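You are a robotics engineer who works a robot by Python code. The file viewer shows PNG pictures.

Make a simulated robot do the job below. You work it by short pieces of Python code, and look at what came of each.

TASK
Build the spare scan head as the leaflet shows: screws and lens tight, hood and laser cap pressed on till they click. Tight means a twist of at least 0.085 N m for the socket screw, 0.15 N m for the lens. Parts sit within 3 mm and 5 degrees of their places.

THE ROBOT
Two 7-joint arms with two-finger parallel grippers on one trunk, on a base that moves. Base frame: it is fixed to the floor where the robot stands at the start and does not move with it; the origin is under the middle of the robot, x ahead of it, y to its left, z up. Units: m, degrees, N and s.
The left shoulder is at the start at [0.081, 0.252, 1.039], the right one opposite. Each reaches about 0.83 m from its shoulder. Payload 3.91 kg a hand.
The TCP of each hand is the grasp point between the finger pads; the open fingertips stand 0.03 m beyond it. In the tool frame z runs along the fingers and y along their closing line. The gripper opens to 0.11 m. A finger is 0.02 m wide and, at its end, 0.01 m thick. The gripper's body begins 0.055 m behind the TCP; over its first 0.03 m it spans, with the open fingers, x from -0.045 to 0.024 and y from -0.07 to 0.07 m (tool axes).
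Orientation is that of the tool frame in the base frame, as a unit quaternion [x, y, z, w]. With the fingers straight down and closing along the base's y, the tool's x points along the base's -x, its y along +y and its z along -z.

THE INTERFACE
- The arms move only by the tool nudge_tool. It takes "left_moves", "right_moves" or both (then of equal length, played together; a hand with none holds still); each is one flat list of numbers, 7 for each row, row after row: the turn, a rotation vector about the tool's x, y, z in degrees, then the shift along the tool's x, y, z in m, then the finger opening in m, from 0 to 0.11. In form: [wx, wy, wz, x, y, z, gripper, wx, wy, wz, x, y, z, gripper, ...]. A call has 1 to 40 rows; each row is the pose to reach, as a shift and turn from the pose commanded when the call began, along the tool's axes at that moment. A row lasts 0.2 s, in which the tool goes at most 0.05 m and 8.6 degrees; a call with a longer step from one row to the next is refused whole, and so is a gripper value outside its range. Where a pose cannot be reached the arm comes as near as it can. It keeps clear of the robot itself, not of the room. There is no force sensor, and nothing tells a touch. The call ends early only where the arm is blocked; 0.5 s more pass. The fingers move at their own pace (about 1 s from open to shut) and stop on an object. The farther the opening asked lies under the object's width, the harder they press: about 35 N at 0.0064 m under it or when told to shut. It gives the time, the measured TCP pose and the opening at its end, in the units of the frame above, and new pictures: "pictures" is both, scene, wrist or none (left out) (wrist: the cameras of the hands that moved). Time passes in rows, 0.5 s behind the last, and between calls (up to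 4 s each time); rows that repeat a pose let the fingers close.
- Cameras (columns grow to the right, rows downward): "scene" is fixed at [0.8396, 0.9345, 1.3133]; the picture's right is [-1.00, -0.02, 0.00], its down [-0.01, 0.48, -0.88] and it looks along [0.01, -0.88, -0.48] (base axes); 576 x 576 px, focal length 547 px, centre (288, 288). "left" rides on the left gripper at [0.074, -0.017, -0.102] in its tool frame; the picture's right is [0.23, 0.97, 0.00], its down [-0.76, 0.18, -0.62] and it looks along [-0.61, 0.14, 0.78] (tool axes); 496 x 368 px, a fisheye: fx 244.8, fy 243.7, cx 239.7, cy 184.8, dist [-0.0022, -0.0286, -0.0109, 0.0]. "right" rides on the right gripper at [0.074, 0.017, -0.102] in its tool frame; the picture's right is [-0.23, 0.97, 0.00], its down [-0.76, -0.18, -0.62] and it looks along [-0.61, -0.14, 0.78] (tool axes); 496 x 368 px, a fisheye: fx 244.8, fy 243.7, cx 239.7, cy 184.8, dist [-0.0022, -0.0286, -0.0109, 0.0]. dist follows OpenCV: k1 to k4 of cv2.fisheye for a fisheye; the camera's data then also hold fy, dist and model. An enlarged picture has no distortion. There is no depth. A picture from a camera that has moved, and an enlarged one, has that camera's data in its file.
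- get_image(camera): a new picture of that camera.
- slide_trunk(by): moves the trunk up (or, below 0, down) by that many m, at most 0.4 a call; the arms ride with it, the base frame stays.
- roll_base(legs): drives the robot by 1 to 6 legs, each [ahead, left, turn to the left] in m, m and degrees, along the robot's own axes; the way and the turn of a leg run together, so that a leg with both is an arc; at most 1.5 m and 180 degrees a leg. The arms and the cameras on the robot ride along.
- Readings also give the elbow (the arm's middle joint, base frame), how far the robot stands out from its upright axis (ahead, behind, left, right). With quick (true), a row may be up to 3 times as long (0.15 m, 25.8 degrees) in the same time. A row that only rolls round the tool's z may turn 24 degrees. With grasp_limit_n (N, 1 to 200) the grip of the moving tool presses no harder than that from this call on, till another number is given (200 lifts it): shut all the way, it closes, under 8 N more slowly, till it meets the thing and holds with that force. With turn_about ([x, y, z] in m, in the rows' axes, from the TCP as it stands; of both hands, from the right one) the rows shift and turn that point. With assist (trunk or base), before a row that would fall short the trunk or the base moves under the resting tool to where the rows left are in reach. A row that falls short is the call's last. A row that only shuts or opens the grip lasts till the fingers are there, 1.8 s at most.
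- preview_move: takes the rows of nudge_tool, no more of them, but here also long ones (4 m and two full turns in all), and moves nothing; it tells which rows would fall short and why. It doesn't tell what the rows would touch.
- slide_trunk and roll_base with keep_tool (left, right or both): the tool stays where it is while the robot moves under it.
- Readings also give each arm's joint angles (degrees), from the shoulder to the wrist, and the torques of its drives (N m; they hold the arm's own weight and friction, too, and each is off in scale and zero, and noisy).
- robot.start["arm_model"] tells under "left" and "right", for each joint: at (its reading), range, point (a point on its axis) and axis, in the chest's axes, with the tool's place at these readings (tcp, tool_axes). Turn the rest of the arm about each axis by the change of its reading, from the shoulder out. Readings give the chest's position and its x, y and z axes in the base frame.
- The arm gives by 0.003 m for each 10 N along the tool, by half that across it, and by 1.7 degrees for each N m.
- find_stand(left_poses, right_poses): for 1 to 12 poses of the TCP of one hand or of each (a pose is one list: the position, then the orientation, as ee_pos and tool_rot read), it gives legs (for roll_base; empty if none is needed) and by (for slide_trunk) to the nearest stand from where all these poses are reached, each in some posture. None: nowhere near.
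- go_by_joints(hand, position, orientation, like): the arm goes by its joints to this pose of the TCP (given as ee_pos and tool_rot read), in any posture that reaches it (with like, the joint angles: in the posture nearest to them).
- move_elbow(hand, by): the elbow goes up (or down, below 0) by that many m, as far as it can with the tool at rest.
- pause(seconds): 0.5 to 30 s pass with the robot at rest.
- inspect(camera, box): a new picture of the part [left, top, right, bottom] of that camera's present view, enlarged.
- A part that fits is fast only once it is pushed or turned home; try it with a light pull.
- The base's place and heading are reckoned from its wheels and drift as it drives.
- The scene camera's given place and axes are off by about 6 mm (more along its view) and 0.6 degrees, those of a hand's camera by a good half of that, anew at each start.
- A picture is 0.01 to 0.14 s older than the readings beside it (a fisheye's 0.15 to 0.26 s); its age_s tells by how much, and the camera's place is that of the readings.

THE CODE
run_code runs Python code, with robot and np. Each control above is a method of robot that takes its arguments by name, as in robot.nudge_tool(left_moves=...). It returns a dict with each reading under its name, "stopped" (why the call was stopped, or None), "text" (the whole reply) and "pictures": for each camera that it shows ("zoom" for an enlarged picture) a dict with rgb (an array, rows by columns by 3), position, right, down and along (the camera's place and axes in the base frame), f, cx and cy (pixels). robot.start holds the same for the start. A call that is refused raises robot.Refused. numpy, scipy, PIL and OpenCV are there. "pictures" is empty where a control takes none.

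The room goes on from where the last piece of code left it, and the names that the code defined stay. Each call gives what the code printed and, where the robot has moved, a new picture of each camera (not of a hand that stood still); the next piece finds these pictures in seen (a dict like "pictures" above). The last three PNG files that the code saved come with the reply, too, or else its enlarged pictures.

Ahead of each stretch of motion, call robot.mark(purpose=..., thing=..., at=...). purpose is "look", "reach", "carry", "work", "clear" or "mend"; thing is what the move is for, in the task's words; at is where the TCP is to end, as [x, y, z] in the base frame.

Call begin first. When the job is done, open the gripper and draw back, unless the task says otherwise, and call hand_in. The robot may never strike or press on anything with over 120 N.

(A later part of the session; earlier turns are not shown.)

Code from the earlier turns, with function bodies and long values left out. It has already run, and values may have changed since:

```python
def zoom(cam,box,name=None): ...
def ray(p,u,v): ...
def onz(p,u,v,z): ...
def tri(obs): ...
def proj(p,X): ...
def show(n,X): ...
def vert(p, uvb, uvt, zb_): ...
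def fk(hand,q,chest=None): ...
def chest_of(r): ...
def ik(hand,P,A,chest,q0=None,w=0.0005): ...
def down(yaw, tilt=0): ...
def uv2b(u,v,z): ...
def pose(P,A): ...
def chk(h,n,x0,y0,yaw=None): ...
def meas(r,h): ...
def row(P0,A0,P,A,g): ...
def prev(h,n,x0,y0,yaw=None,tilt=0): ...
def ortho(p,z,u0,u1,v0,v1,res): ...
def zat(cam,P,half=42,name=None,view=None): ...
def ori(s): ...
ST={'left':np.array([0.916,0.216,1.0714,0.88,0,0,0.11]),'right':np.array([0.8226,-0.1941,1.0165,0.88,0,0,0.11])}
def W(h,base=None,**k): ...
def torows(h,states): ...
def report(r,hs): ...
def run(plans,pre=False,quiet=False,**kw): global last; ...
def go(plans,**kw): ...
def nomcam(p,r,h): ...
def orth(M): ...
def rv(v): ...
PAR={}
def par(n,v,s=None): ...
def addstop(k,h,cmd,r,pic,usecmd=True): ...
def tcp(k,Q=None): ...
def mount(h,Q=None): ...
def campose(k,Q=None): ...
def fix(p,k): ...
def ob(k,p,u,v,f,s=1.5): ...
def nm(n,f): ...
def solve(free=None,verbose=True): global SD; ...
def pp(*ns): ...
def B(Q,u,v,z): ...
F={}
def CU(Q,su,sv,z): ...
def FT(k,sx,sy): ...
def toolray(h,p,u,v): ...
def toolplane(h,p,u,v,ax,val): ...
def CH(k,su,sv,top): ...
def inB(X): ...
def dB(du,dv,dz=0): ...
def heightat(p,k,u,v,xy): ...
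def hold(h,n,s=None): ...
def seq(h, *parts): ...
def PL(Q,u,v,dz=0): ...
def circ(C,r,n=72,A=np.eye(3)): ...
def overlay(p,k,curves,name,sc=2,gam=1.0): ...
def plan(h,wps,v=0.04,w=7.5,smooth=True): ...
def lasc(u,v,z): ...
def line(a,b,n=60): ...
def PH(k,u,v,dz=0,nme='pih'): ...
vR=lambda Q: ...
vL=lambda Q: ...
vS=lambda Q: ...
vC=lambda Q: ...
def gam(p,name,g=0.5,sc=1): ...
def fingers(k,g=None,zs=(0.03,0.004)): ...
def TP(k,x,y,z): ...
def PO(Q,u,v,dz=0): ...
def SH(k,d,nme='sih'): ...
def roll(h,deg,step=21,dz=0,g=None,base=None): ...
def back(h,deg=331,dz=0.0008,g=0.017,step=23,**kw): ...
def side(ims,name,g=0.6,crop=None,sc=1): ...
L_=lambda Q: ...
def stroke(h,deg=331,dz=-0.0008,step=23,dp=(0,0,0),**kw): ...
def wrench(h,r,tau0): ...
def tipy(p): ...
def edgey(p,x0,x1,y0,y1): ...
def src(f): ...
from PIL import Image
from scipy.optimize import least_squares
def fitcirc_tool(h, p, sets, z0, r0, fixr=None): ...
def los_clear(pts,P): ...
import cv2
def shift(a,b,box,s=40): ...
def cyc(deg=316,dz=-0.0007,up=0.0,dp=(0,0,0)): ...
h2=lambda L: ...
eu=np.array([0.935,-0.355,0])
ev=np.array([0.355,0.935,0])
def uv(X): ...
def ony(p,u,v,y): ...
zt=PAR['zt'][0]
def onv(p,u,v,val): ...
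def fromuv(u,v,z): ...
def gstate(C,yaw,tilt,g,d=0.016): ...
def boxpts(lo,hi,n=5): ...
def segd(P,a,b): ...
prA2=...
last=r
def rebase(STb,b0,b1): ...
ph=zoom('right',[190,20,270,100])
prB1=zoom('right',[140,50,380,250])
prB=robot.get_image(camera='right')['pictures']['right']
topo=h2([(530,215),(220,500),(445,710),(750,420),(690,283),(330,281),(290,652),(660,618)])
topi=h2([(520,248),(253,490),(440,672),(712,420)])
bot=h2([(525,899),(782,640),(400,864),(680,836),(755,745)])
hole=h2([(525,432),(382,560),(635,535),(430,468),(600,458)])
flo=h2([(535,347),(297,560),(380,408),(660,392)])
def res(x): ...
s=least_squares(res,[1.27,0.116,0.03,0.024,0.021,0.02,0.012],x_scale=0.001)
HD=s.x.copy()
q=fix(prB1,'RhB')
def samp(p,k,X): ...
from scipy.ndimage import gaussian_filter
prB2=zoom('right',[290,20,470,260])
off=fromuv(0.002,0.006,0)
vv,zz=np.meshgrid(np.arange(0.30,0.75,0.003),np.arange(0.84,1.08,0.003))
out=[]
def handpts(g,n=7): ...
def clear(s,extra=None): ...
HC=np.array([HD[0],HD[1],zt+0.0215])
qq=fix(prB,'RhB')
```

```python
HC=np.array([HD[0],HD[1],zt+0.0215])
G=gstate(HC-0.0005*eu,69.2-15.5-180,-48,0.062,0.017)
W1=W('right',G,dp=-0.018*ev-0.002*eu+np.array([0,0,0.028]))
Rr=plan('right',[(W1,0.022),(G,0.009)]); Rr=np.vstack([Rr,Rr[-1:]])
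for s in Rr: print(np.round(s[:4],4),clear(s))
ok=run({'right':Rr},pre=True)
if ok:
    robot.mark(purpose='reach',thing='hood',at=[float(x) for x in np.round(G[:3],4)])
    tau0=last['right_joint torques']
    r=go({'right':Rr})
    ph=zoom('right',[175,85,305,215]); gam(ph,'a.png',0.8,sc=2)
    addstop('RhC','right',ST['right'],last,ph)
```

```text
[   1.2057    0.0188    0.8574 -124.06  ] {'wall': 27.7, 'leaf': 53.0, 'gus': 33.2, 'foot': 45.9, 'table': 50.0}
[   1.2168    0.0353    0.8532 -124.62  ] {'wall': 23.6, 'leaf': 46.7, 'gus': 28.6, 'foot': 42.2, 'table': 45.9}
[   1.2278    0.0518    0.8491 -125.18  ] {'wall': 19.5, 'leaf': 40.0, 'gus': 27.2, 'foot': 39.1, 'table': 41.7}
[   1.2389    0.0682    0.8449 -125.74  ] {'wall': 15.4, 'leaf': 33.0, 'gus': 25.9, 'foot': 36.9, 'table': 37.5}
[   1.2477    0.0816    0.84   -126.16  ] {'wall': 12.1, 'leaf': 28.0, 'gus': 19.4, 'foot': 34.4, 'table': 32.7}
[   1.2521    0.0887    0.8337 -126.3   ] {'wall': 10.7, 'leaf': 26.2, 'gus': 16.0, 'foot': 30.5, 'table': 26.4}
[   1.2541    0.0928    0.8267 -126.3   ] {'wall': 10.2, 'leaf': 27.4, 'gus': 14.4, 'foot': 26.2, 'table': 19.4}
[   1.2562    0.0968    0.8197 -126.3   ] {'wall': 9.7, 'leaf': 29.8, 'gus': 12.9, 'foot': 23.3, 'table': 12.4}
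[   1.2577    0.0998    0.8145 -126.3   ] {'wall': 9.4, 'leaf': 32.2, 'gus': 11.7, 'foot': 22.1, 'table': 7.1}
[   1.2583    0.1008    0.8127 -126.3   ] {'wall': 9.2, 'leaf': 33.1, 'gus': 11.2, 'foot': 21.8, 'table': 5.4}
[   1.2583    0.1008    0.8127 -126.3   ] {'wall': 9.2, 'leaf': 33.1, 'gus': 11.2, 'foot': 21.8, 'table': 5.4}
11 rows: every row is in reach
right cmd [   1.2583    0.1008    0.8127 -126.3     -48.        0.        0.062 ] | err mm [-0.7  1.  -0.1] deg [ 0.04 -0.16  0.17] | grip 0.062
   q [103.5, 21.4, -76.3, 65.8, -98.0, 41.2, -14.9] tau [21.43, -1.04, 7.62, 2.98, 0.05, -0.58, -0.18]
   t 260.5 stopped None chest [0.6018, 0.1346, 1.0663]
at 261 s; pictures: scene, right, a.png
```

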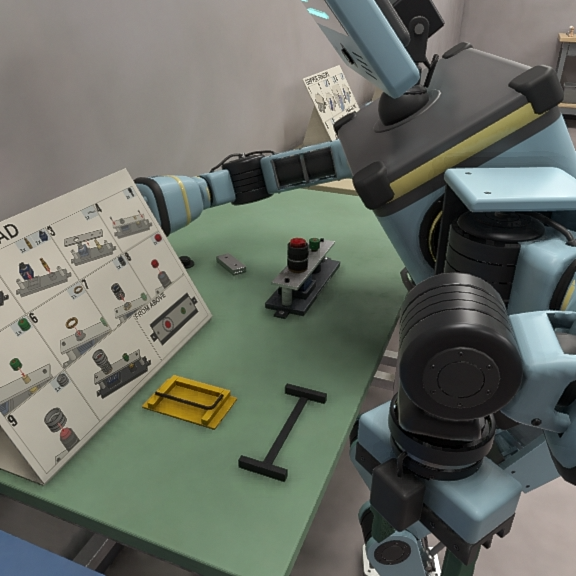

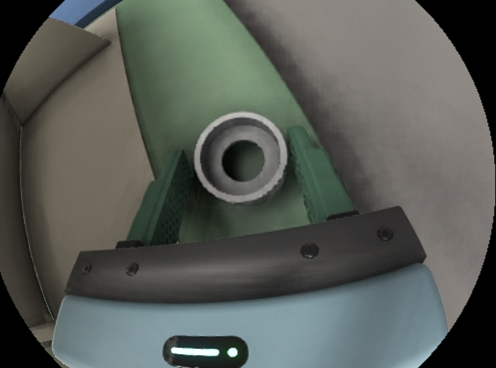

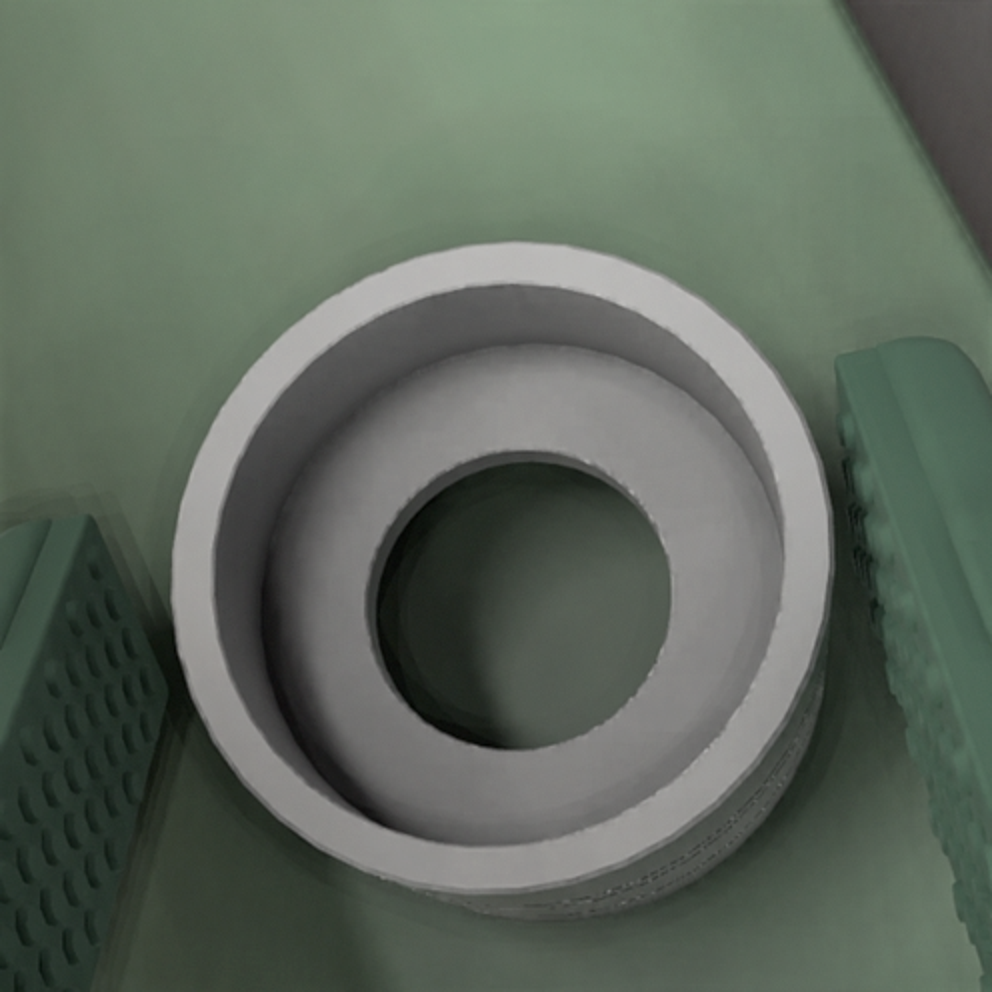

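```python
def fithood(p,sets,x0,axis0,fixaxis=False):
    t,M=mount('right')
    e1=np.array([0,1.,0]); e2=np.cross(axis0,e1)
    def un(x):
        n=axis0+x[3]*e1+x[4]*e2; return x[:3],n/np.linalg.norm(n)
    def res(x):
        C,n=un(x); o=[]
        for pts,dz,r in sets:
            for u,v in pts:
                _,d=toolray('right',p,u,v); c=C+n*dz; X=t+d*((c-t)@n)/(d@n); o.append((np.linalg.norm(X-c)-r)*1000)
        if fixaxis: o+= [x[3]*1e4,x[4]*1e4]
        return o
    s=least_squares(res,np.r_[x0,0,0],x_scale=[.001]*3+[.01]*2); C,n=un(s.x)
    print('top centre mm',np.round(C*1000,2),'axis dev deg',np.round(np.degrees(s.x[3:]),2),'rms',np.sqrt((s.fun**2).mean()).round(2)); return C,n
A=tcp('RhC')[1]; up=A.T@np.array([0,0,1.])
sets=[(h2([(520,241),(172,590),(490,893),(834,540),(740,330),(280,335),(262,800),(745,785)]),0,0.0251),(h2([(515,284),(215,580),(490,846),(785,540)]),0,0.0216),(h2([(530,344),(262,610)]),-0.012,0.0216),(h2([(530,450),(365,605),(515,750),(672,590)]),-0.012,0.0126)]
C,n=fithood(ph,sets,[0.007,0,0.01],up); C,n=fithood(ph,sets,[0.007,0,0.01],up,True)
P,A=tcp('RhC'); print('top in base',P+A@C,'height',(P+A@C)[2]-zt,'mid',(C-n*0.0097)*1000)
```

```text
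top centre mm [ 8.45  3.47 11.23] axis dev deg [ 0.97 -0.62] rms 0.07
top centre mm [ 8.7   3.39 10.96] axis dev deg [ 0. -0.] rms 0.1
top in base [1.2689 0.1111 0.8115] height 0.03162054599617936 mid [ 1.4855  3.3751 17.442 ]
at 261 s; pictures: none, as the robot has not moved
```

```python
robot.mark(purpose='carry',thing='hood',at=[0.833,-0.034,0.937])
c=W('right',g=0.0)
P=seq('right',np.array([c]),[(W('right',c,dp=-0.004*ev+np.array([0,0,0.012])),0.006),(W('right',c,dp=-0.03*ev-0.004*eu+np.array([0,0,0.035])),0.015)])
for s in P: print(clear(W('right',s,g=0.05)))
r=go({'right':P})
ph=zoom('right',[175,85,305,215]); gam(ph,'a.png',0.8,sc=2)
```

```text
{'wall': 9.2, 'leaf': 33.1, 'gus': 11.2, 'foot': 26.0, 'table': 5.4}
{'wall': 9.2, 'leaf': 31.3, 'gus': 12.5, 'foot': 28.4, 'table': 9.4}
{'wall': 9.2, 'leaf': 29.5, 'gus': 13.6, 'foot': 29.6, 'table': 13.4}
{'wall': 9.6, 'leaf': 27.5, 'gus': 14.7, 'foot': 31.2, 'table': 18.3}
{'wall': 10.6, 'leaf': 26.4, 'gus': 15.7, 'foot': 34.0, 'table': 25.0}
{'wall': 11.9, 'leaf': 27.8, 'gus': 19.3, 'foot': 38.3, 'table': 32.7}
{'wall': 12.9, 'leaf': 28.0, 'gus': 23.2, 'foot': 42.1, 'table': 38.5}
{'wall': 13.2, 'leaf': 28.6, 'gus': 24.6, 'foot': 43.5, 'table': 40.4}
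right cmd [   1.2439    0.0742    0.8477 -126.3     -48.        0.        0.    ] | err mm [ 0.9  1.5 -0.5] deg [ 0.04 -0.16  0.17] | grip 0.0492
   q [105.6, 27.6, -75.3, 74.1, -97.9, 44.4, -11.5] tau [20.15, -1.35, 8.04, 3.59, 0.06, -0.59, -0.19]
   t 263.1 stopped None chest [0.6018, 0.1346, 1.0663]
at 263 s; pictures: scene, right, a.png
```

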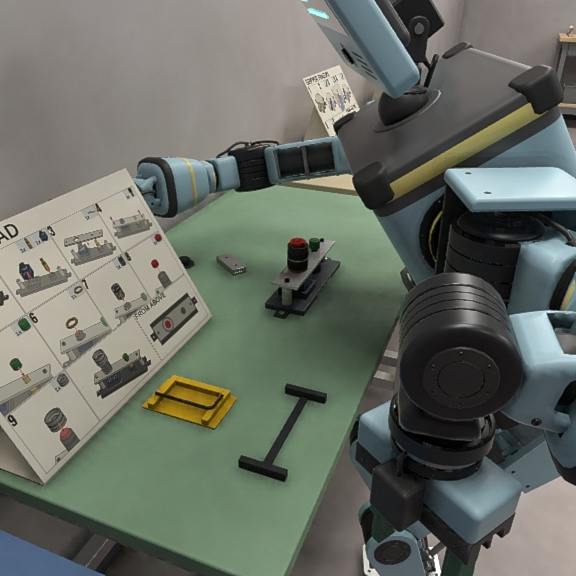

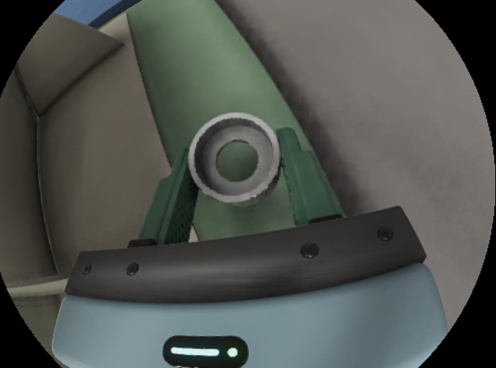

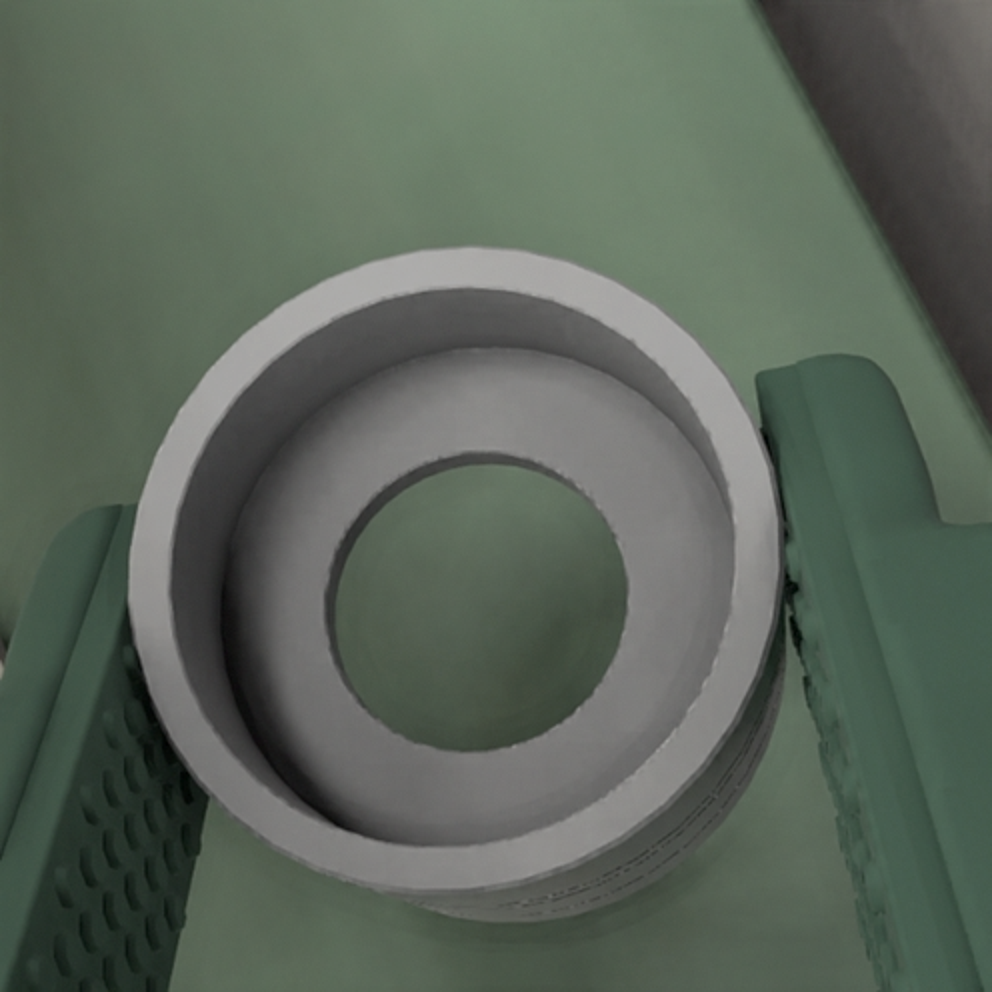

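```python
sets=[(h2([(470,246),(128,590),(450,891),(782,545),(690,330),(232,342),(220,800),(700,783)]),0,0.0251),(h2([(470,288),(170,580),(450,846),(735,540)]),0,0.0216),(h2([(485,348),(221,610)]),-0.012,0.0216),(h2([(485,451),(324,605),(475,751),(629,590)]),-0.012,0.0126)]
C,n=fithood(ph,sets,[0.007,0,0.01],up); HCt,n=fithood(ph,sets,[0.007,0,0.01],up,True)
HB=HCt-up*0.0315   # hood bottom centre in tool frame
def hstate(Bm,yaw,tilt=-48,g=0.0):
    s=np.array([0,0,0,yaw,tilt,0,g],float); s[:3]=np.array(Bm)-ori(s)@HB; return s
def hoodpts(s):
    Bm=s[:3]+ori(s)@HB; return np.vstack([circ(Bm,0.025,24),circ(Bm+np.array([0,0,.0315]),0.025,24)])
LT=np.array([0.8205,-0.0205,zt+0.1098])
wps=[(hstate(fromuv(1.105,0.38,0.855),-124),0.035),(hstate(fromuv(0.99,0.305,0.905),-98),0.035,7),(hstate(fromuv(0.83,0.275,0.918),-58),0.035,7),(hstate(LT+np.array([0,0,0.016]),-50),0.014)]
Rr=plan('right',wps); Rr=np.vstack([Rr,Rr[-1:]])
ch=chest_of(last); q=np.array(last['right_joint angles'])
for s in Rr:
    q,e,ea,pts=ik('right',s[:3],ori(s),ch,q0=q)
    print(uv(s[:3]+ori(s)@HB),round(s[3]),clear(W('right',s,g=0.05),hoodpts(s)),np.round(q),uv(pts[3]))
ok=run({'right':Rr},pre=True)
```

```text
top centre mm [ 8.73 -0.04 11.85] axis dev deg [ 1.17 -0.52] rms 0.14
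top centre mm [ 8.99 -0.14 11.54] axis dev deg [ 0. -0.] rms 0.16
[1.133 0.496 0.823] -126 {'wall': 19.8, 'leaf': 38.0, 'gus': 35.3, 'foot': 46.7, 'table': 43.3} [105.  33. -75.  81. -97.  45. -11.] [0.948 0.073 0.975]
[1.126 0.467 0.831] -125 {'wall': 26.4, 'leaf': 46.4, 'gus': 38.9, 'foot': 50.6, 'table': 51.3} [105.  38. -74.  86. -96.  46. -11.] [0.943 0.043 0.979]
[1.119 0.438 0.839] -125 {'wall': 33.0, 'leaf': 57.9, 'gus': 50.3, 'foot': 56.3, 'table': 59.2} [105.  43. -73.  91. -94.  47. -12.] [0.937 0.015 0.983]
[1.112 0.409 0.847] -124 {'wall': 39.6, 'leaf': 66.0, 'gus': 70.7, 'foot': 63.2, 'table': 67.2} [104.  48. -72.  95. -92.  48. -13.] [ 0.928 -0.013  0.987]
[1.101 0.384 0.856] -123 {'wall': 49.1, 'leaf': 76.5, 'gus': 92.1, 'foot': 72.1, 'table': 75.6} [104.  53. -71.  99. -89.  49. -16.] [ 0.918 -0.037  0.992]
[1.082 0.365 0.865] -119 {'wall': 64.7, 'leaf': 76.8, 'gus': 108.0, 'foot': 83.9, 'table': 85.1} [103.  57. -70. 103. -84.  50. -21.] [ 0.908 -0.056  0.997]
[1.059 0.35  0.875] -114 {'wall': 83.1, 'leaf': 79.2, 'gus': 119.2, 'foot': 98.1, 'table': 95.1} [103.  60. -68. 106. -78.  53. -27.] [ 0.899 -0.071  1.001]
[1.036 0.335 0.885] -108 {'wall': 98.8, 'leaf': 74.5, 'gus': 133.7, 'foot': 113.5, 'table': 105.1} [102.  63. -66. 109. -73.  56. -33.] [ 0.89  -0.086  1.005]
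[1.013 0.32  0.895] -103 {'wall': 106.6, 'leaf': 75.3, 'gus': 148.8, 'foot': 129.6, 'table': 115.1} [102.  65. -65. 111. -68.  59. -38.] [ 0.881 -0.098  1.01 ]
[0.989 0.308 0.903] -98 {'wall': 109.5, 'leaf': 80.3, 'gus': 161.3, 'foot': 143.1, 'table': 123.2} [102.  68. -63. 114. -64.  62. -43.] [ 0.873 -0.108  1.014]
[0.963 0.301 0.907] -91 {'wall': 112.7, 'leaf': 86.7, 'gus': 168.2, 'foot': 150.6, 'table': 127.3} [101.  69. -62. 116. -60.  65. -47.] [ 0.869 -0.113  1.015]
[0.936 0.296 0.909] -85 {'wall': 117.1, 'leaf': 88.1, 'gus': 169.8, 'foot': 155.1, 'table': 129.5} [101.  69. -62. 118. -57.  68. -51.] [ 0.867 -0.115  1.016]
[0.91  0.291 0.912] -78 {'wall': 123.5, 'leaf': 96.5, 'gus': 172.0, 'foot': 159.8, 'table': 131.6} [101.  69. -61. 120. -54.  71. -55.] [ 0.867 -0.116  1.016]
[0.883 0.286 0.914] -71 {'wall': 131.9, 'leaf': 112.0, 'gus': 174.8, 'foot': 164.8, 'table': 133.8} [101.  69. -61. 123. -52.  74. -58.] [ 0.867 -0.115  1.016]
[0.857 0.28  0.916] -65 {'wall': 142.8, 'leaf': 129.5, 'gus': 178.2, 'foot': 172.2, 'table': 136.0} [101.  69. -61. 125. -50.  77. -61.] [ 0.869 -0.113  1.015]
[0.834 0.276 0.917] -59 {'wall': 154.6, 'leaf': 144.3, 'gus': 181.2, 'foot': 178.3, 'table': 137.0} [101.  68. -61. 127. -49.  78. -62.] [ 0.871 -0.111  1.014]
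[0.819 0.274 0.916] -56 {'wall': 164.7, 'leaf': 147.8, 'gus': 182.5, 'foot': 181.7, 'table': 135.7} [101.  68. -61. 129. -49.  79. -63.] [ 0.872 -0.109  1.013]
[0.808 0.274 0.913] -55 {'wall': 173.3, 'leaf': 150.7, 'gus': 182.9, 'foot': 183.7, 'table': 133.2} [100.  68. -61. 131. -49.  78. -63.] [ 0.872 -0.109  1.012]
[0.797 0.273 0.911] -53 {'wall': 182.1, 'leaf': 154.2, 'gus': 183.2, 'foot': 186.4, 'table': 130.7} [100.  67. -61. 133. -49.  78. -63.] [ 0.873 -0.108  1.01 ]
[0.786 0.273 0.908] -52 {'wall': 191.1, 'leaf': 158.2, 'gus': 183.7, 'foot': 190.0, 'table': 128.3} [100.  67. -62. 134. -49.  78. -63.] [ 0.874 -0.107  1.009]
[0.777 0.272 0.906] -50 {'wall': 197.9, 'leaf': 161.3, 'gus': 184.0, 'foot': 193.1, 'table': 126.4} [100.  67. -62. 135. -49.  78. -62.] [ 0.875 -0.105  1.008]
[0.774 0.272 0.906] -50 {'wall': 200.2, 'leaf': 162.1, 'gus': 184.1, 'foot': 194.2, 'table': 125.8} [ 99.  67. -62. 136. -49.  78. -62.] [ 0.875 -0.105  1.007]
[0.774 0.272 0.906] -50 {'wall': 200.2, 'leaf': 162.1, 'gus': 184.1, 'foot': 194.2, 'table': 125.8} [ 99.  67. -62. 136. -49.  78. -62.] [ 0.875 -0.105  1.007]
23 rows: every row is in reach
at 263 s; pictures: scene
```

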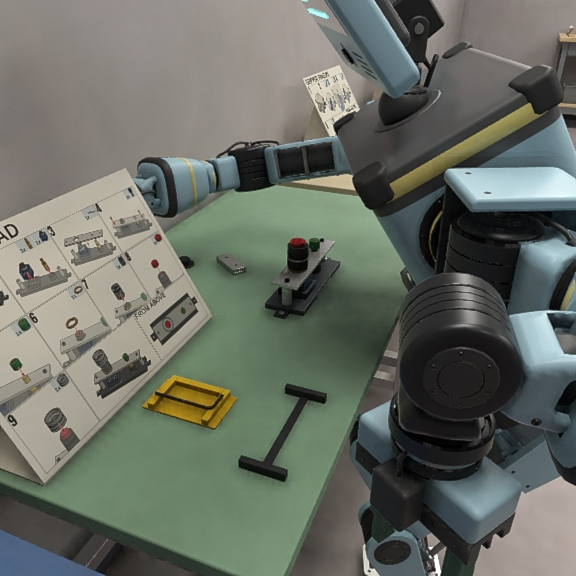

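```python
robot.mark(purpose='carry',thing='hood',at=[float(x) for x in np.round(Rr[-1][:3],4)])
r=go({'right':Rr})
ph=zoom('right',[175,85,305,215]); gam(ph,'a.png',0.8,sc=2)
addstop('RhD','right',ST['right'],last,ph)
pS=zoom('scene',[270,208,330,268]); gam(pS,'b.png',0.6,sc=2)
phw=zoom('right',[100,20,380,300],'c.png')
```

```text
right cmd [  0.83    -0.0315   0.9382 -50.     -48.       0.       0.    ] | err mm [-0.2  0.3 -0.8] deg [-0.1  -0.14 -0.12] | grip 0.0492
   q [98.4, 66.6, -61.3, 135.9, -50.0, 77.6, -62.3] tau [9.81, 2.51, 6.7, 1.06, 0.62, -0.23, -0.14]
   t 267.8 stopped None chest [0.6019, 0.1351, 1.0675]
at 268 s; pictures: scene, right, a.png, b.png, c.png
```

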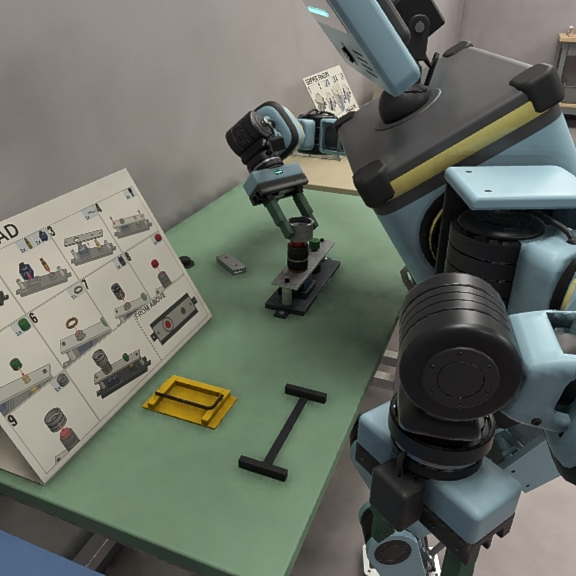

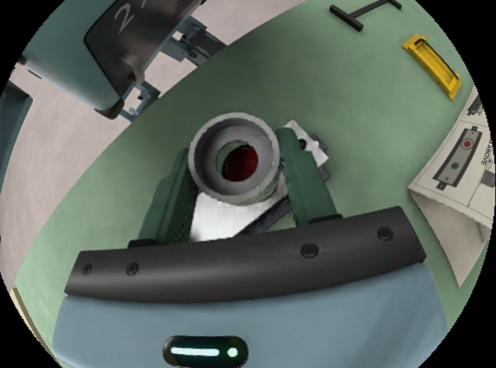

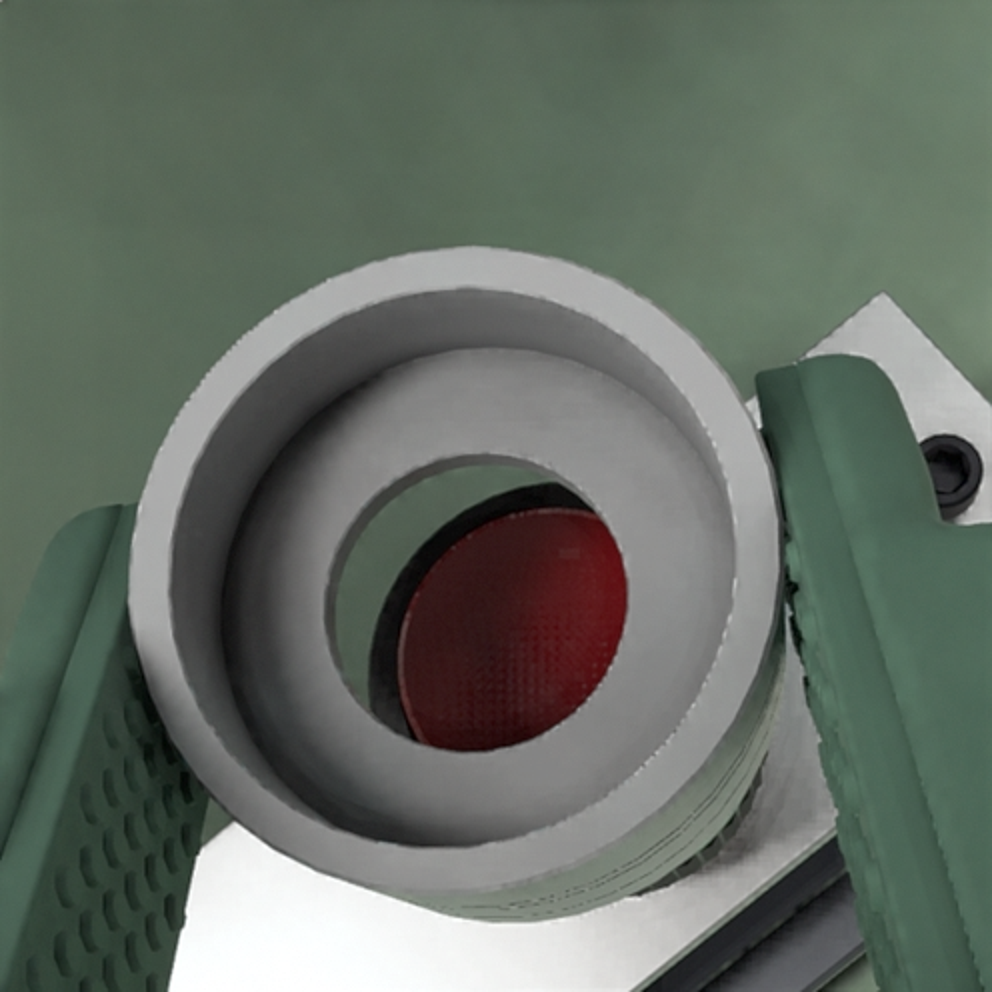

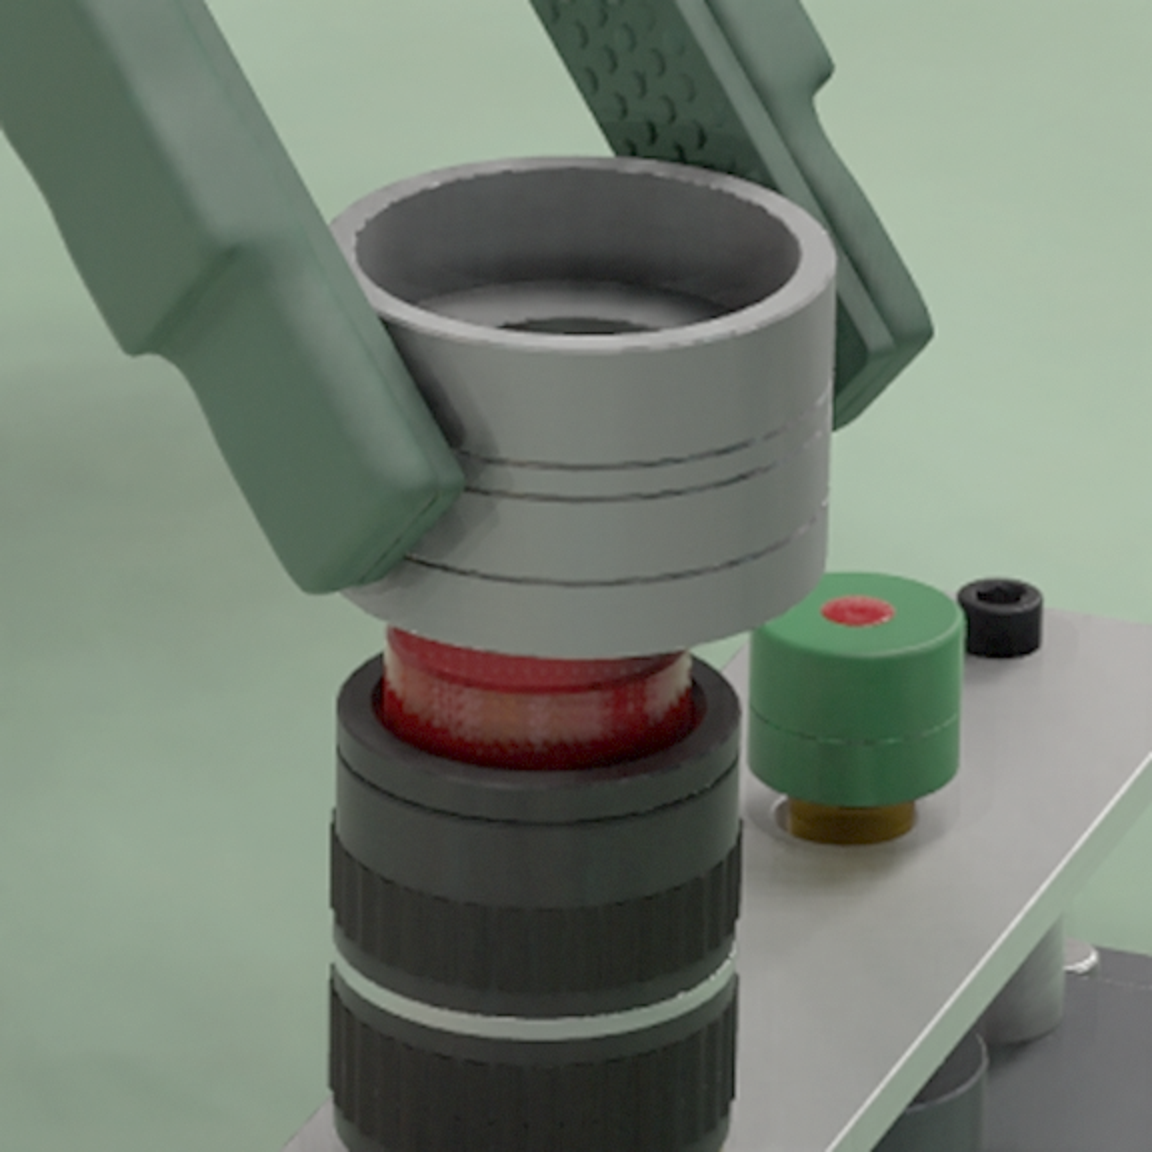

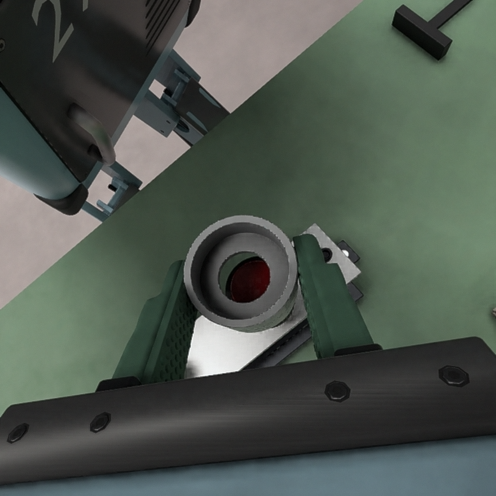

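```python
def fitflat(p,k,pts,z,r,x0):
    q=fix(p,k); X=np.array([onz(q,u,v,z) for u,v in pts])
    s=least_squares(lambda x:(np.hypot(X[:,0]-x[0],X[:,1]-x[1])-r)*1000,x0[:2],x_scale=0.001); return s.x,np.round(s.fun,2)
# scene fits (old frame)
lensS=fitflat(pS,'S',h2([(337,712),(740,712),(538,790),(400,770),(680,770),(360,668),(715,668)]),zt+0.1098,0.0199,[0.824,-0.015]); print('lens S',lensS)
print('filter top h',heightat(pS,'S',538/2,692/2,lensS[0]+np.array([0,0.015])))
P,A=tcp('RhD'); Bm=P+A@HB; print('hood bottom',Bm,Bm[2]-zt)
for dz in (-0.001,0,0.001):
    f=fitflat(ph,'RhD',h2([(398,655),(440,553),(520,510),(590,512),(412,735),(410,600)]),zt+0.1178+dz,0.015,Bm); l=fitflat(ph,'RhD',h2([(369,670),(400,577),(460,518),(540,483),(378,718)]),zt+0.1098+dz,0.0199,Bm)
    print(dz,'filter',(f[0]-Bm[:2])*1000,f[1],'lens',(l[0]-Bm[:2])*1000,l[1])
for hh in (0.1565,0.1575,0.1585):
    t=fitflat(pS,'S',h2([(836,255),(585,156),(585,352),(400,327),(760,322),(420,177),(740,180)]),zt+hh,0.0251,[0.82,-0.02]); print(hh,'hood top S -> lens minus hood',(lensS[0]-t[0])*1000,t[1])
t=fitflat(pS,'S',h2([(828,562),(580,659),(430,637),(720,638),(350,600)]),zt+0.126,0.0251,[0.82,-0.02]); print('hood bottom S',(lensS[0]-t[0])*1000,t[1])
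print('plate corner',onz(fix(ph,'RhD'),883/2,291/2,F['poLN'](PAR)[2])-F['poLN'](PAR), 'so lens at',(lensS[0]+(onz(fix(ph,'RhD'),883/2,291/2,F['poLN'](PAR)[2])-F['poLN'](PAR))[:2]-Bm[:2])*1000)
```

```text
lens S (array([ 0.8251, -0.0149]), array([-0.05, -0.1 , -0.35,  0.46,  0.07, -0.13,  0.21]))
filter top h (np.float64(0.1181042977238177), np.float64(0.00014349473021034372))
hood bottom [ 0.8204 -0.0202  0.9054] 0.12556534735608837
-0.001 filter [0.7338 2.0369] [-0.23  0.13  0.07  0.01  0.25 -0.09] lens [0.9916 2.4743] [ 0.3   0.04 -0.25  0.13 -0.22]
0 filter [1.0854 1.9061] [-0.23  0.15  0.06 -0.04  0.19 -0.07] lens [1.3555 2.3569] [ 0.3   0.06 -0.23  0.1  -0.24]
0.001 filter [1.437  1.7754] [-0.23  0.17  0.06 -0.09  0.14 -0.05] lens [1.7191 2.2394] [ 0.3   0.09 -0.22  0.07 -0.26]
0.1565 hood top S -> lens minus hood [2.7537 2.7216] [ 0.11  0.4   0.12  0.53 -0.51 -0.61  0.32]
0.1575 hood top S -> lens minus hood [2.7047 0.2073] [ 0.07  0.34  0.06  0.44 -0.56 -0.69  0.27]
0.1585 hood top S -> lens minus hood [ 2.6556 -2.307 ] [ 0.03  0.27 -0.01  0.35 -0.6  -0.77  0.22]
hood bottom S [3.0563 0.8132] [-0.13  0.57 -0.1  -0.38 -0.32]
plate corner [-0.0044 -0.0027  0.    ] so lens at [0.3098 2.5916]
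at 268 s; pictures: none, as the robot has not moved
```

```python
tgt=W('right',dp=[0.0027,0.002,-0.013])
robot.mark(purpose='carry',thing='hood',at=[float(x) for x in np.round(tgt[:3],4)])
P=np.array([W('right',dp=d) for d in [(0.0015,0.001,-0.001),(0.0027,0.002,-0.004),(0.0027,0.002,-0.008),(0.0027,0.002,-0.0115),(0.0027,0.002,-0.013),(0.0027,0.002,-0.013)]])
tau0=last['right_joint torques']
r=go({'right':P}); print(wrench('right',r,tau0))
ph=zoom('right',[175,85,305,215]); gam(ph,'a.png',0.7,sc=2)
addstop('RhE','right',ST['right'],last,ph)
pS0=pS; pS=zoom('scene',[270,208,330,268]); gam(pS,'b.png',0.6,sc=2)
print(shift(pS0,pS,(240,75,425,300),80))
```

```text
right cmd [  0.8327  -0.0295   0.9252 -50.     -48.       0.       0.    ] | err mm [-0.5  1.6 -0.5] deg [-0.1  -0.14 -0.12] | grip 0.0492
   q [99.3, 66.4, -64.4, 135.5, -51.4, 76.2, -63.6] tau [9.87, 1.14, 6.96, 1.43, 0.48, -0.2, -0.19]
   t 269.1 stopped None chest [0.6019, 0.1359, 1.0655]
[-0.4711  1.5885 -1.0826]
(-14.21, 65.64, 0.886)
at 269 s; pictures: scene, right, a.png, b.png
```

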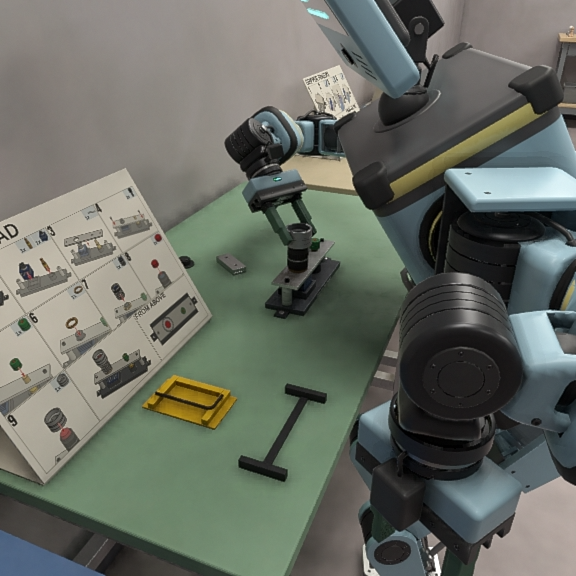

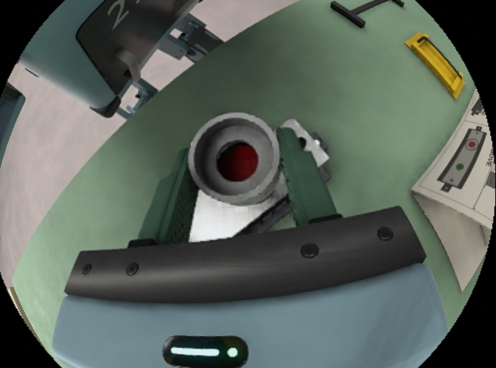

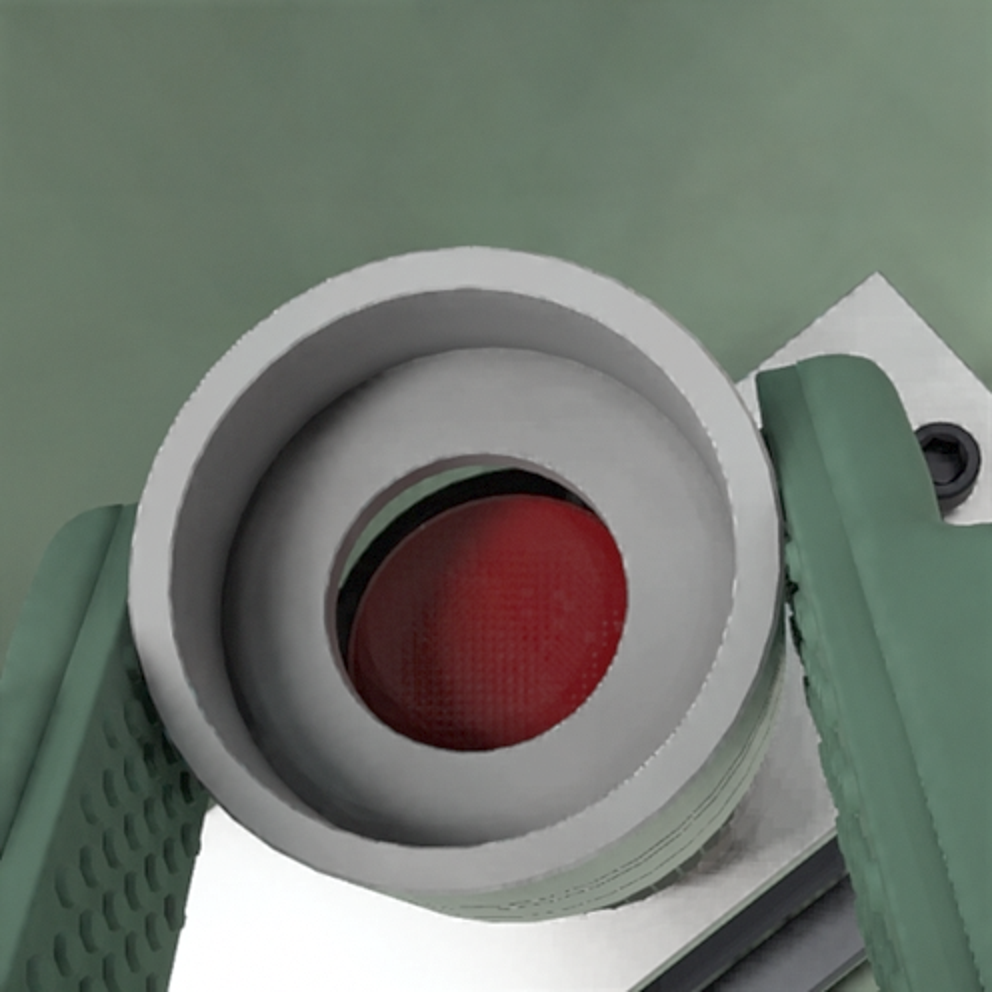

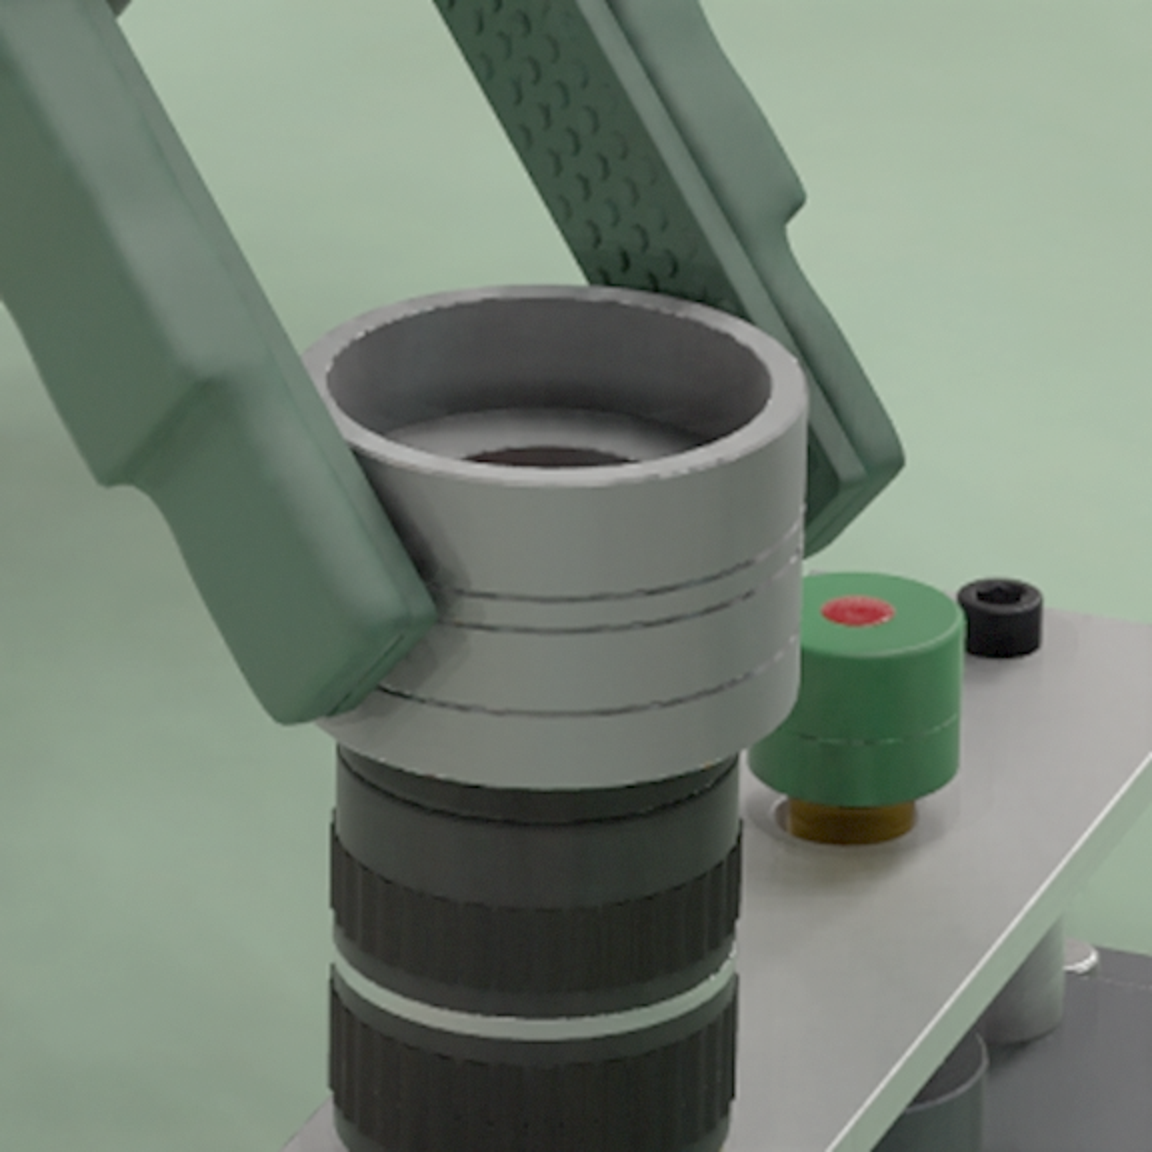

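```python
P,A=tcp('RhE'); Bm=P+A@HB; print('hood bottom',Bm,Bm[2]-zt)
for dz in (0,0.001):
    f=fitflat(ph,'RhE',h2([(347,655),(375,575),(440,514),(520,494),(590,510),(355,612)]),zt+0.118+dz,0.015,Bm); l=fitflat(ph,'RhE',h2([(340,590),(380,532),(440,489),(505,469)]),zt+0.1098+dz,0.0199,Bm)
    print(dz,'filter',(f[0]-Bm[:2])*1000,f[1],'lens',(l[0]-Bm[:2])*1000,l[1])
for hh in (0.1435,0.1445):
    t=fitflat(pS,'S',h2([(808,388),(555,285),(555,486),(372,460),(732,455),(392,306),(712,310)]),zt+hh,0.0251,[0.82,-0.02]); print(hh,'hood top S -> lens minus hood',(lensS[0]-t[0])*1000,t[1])
c=onz(fix(ph,'RhE'),877/2,270/2,F['poLN'](PAR)[2])-F['poLN'](PAR); print('plate corner',c,(lensS[0]+c[:2]-Bm[:2])*1000)
# is the hood level in the scene picture?
Bo=np.r_[t[0],zt+0.1445]
overlay(pS,'S',[circ(Bo,0.0251),circ(Bo-np.array([0,0,0.0315]),0.0251),circ(np.r_[lensS[0],zt+0.1098],0.0199),circ(np.r_[lensS[0],zt+0.068],0.0199)],'b.png',gam=0.6)
```

```text
hood bottom [ 0.8231 -0.0175  0.8926] 0.1127592289703907
0 filter [ 1.2727 -1.1023] [ 0.08 -0.13 -0.04  0.02  0.07  0.09] lens [ 0.9818 -0.8359] [-0.02  0.03 -0.01 -0.01]
0.001 filter [ 1.641  -1.2654] [ 0.05 -0.12 -0.02  0.02  0.03  0.08] lens [ 1.3519 -0.9901] [-0.03  0.04 -0.   -0.01]
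0.1435 hood top S -> lens minus hood [0.2668 1.1452] [ 0.21  0.39  0.17  0.51 -0.44 -0.41  0.25]
0.1445 hood top S -> lens minus hood [ 0.2263 -1.2812] [ 0.17  0.33  0.1   0.43 -0.48 -0.49  0.2 ]
plate corner [-0.0014 -0.003   0.    ] [ 0.5031 -0.4585]
at 269 s; pictures: b.png
```

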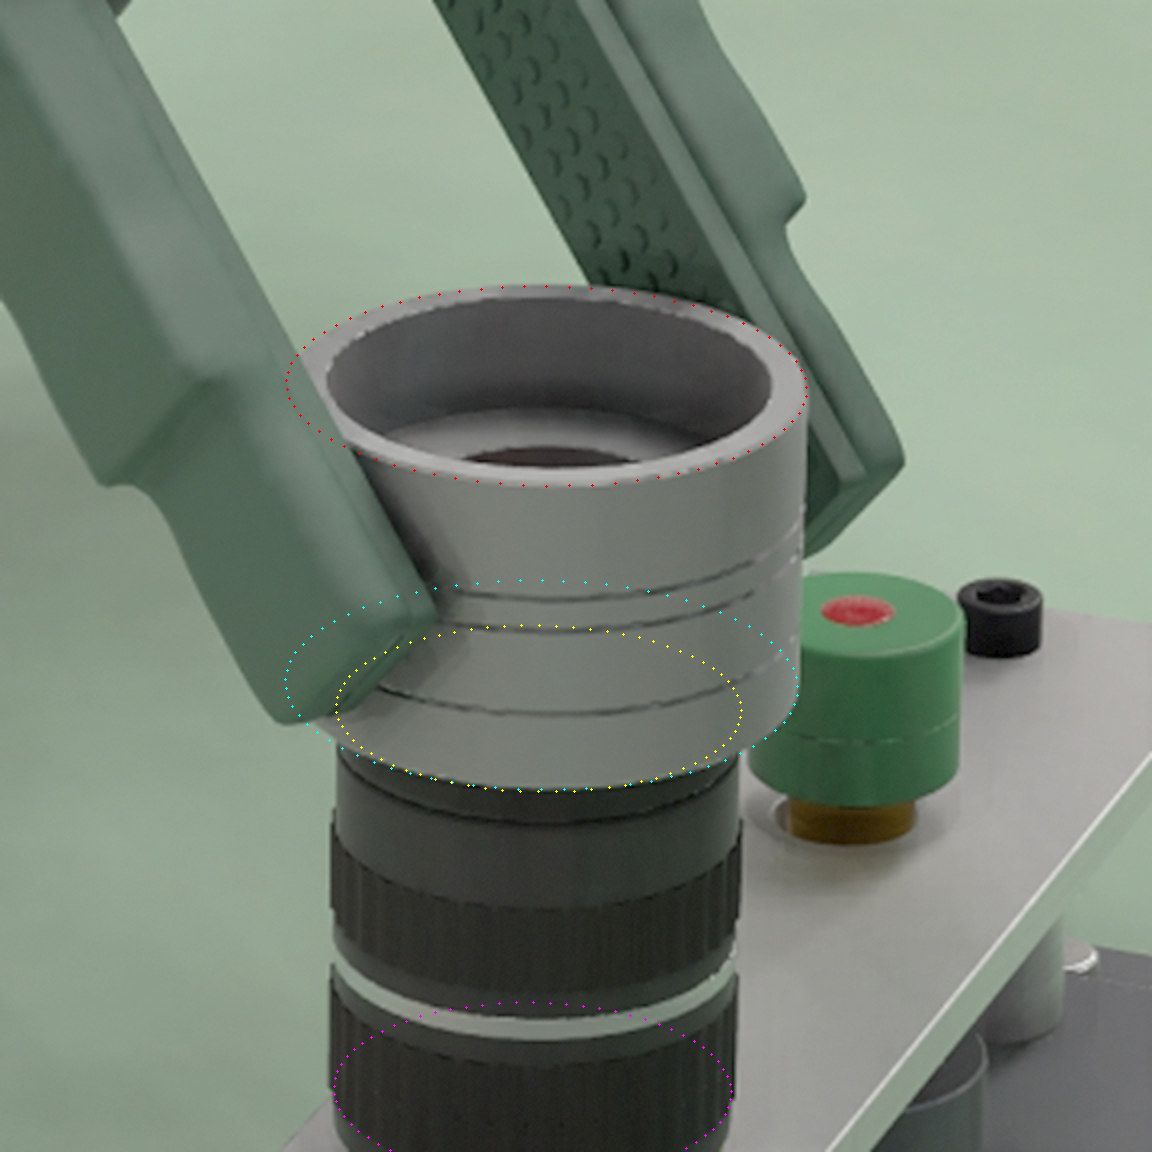

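```python
robot.mark(purpose='work',thing='hood',at=[0.8332,-0.0302,0.912])
P=np.array([W('right',p=[0.8332,-0.0302,z]) for z in (0.9245,0.923,0.921,0.919,0.9175,0.9175)])
tau0=last['right_joint torques']
r=go({'right':P}); print(wrench('right',r,tau0))
pS0=pS; pS=zoom('scene',[270,208,330,268]); gam(pS,'b.png',0.6,sc=1)
HBOX=(235,140,410,360)
print(shift(pS0,pS,HBOX,80),shift(pS0,pS,(60,170,215,365),80))
pSref=pS0
ph=zoom('right',[175,85,305,215]); gam(ph,'a.png',0.7,sc=1)
```

```text
right cmd [  0.8332  -0.0302   0.9175 -50.     -48.       0.       0.    ] | err mm [ 0.   1.7 -0.2] deg [-0.1  -0.14 -0.12] | grip 0.0492
   q [98.3, 66.5, -64.8, 135.3, -52.3, 76.0, -64.4] tau [10.11, 2.41, 6.88, 1.46, 0.51, -0.18, -0.18]
   t 270.4 stopped None chest [0.6019, 0.1359, 1.0655]
[ 0.483  -1.7472  1.0181]
(-5.39, 33.14, 0.966) (-4.76, 33.01, 0.992)
at 270 s; pictures: scene, right, b.png, a.png
```

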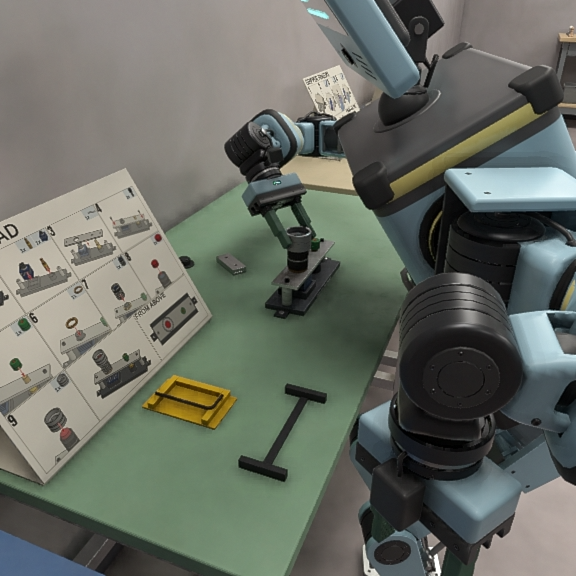

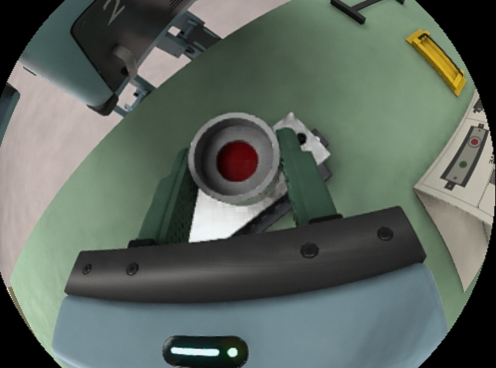

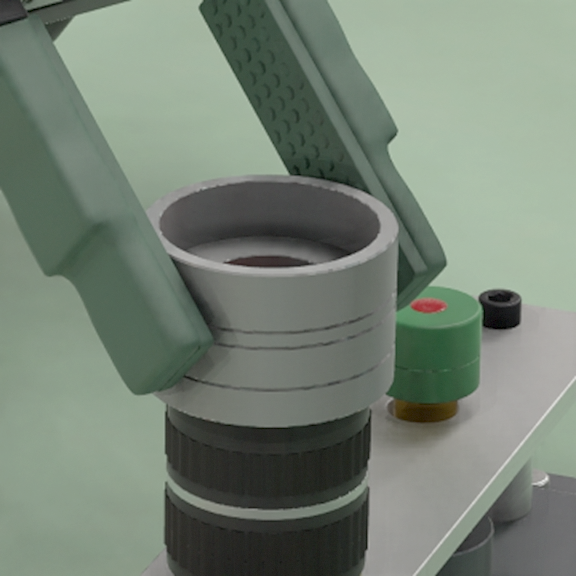

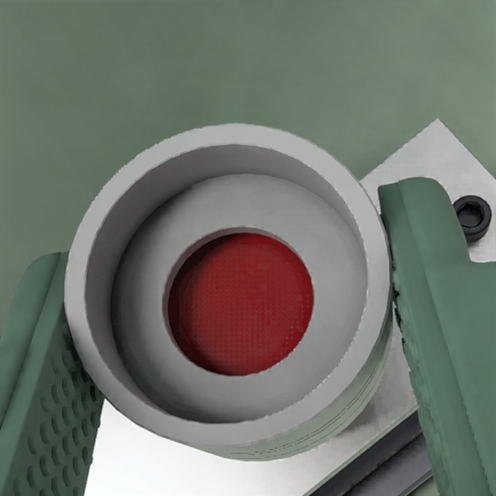

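```python
def press(zs,p=(0.8330,-0.0302)):
    global pS
    r=go({'right':np.array([W('right',p=[p[0],p[1],z]) for z in zs])},quiet=True)
    pS=zoom('scene',[270,208,330,268]); a=shift(pSref,pS,HBOX,80); b=shift(pSref,pS,(60,170,215,365),80)
    print('cmd',zs[-1],'meas',r['right_ee_pos'],'F',np.round(wrench('right',r,tau0),1),'hood mm',round(a[1]/4.7,2),a[0],'finger mm',round(b[1]/4.7,2),'grip',r['right_grip_width'])
    return r
r=press([0.9155,0.9135,0.912])
gam(pS,'b.png',0.6,sc=1)
```

```text
cmd 0.912 meas [0.8327, -0.0279, 0.9146] F [ 0.4 -0.1 -9.5] hood mm 9.97 -4.51 finger mm 10.01 grip 0.0492
at 271 s; pictures: scene, right, b.png
```

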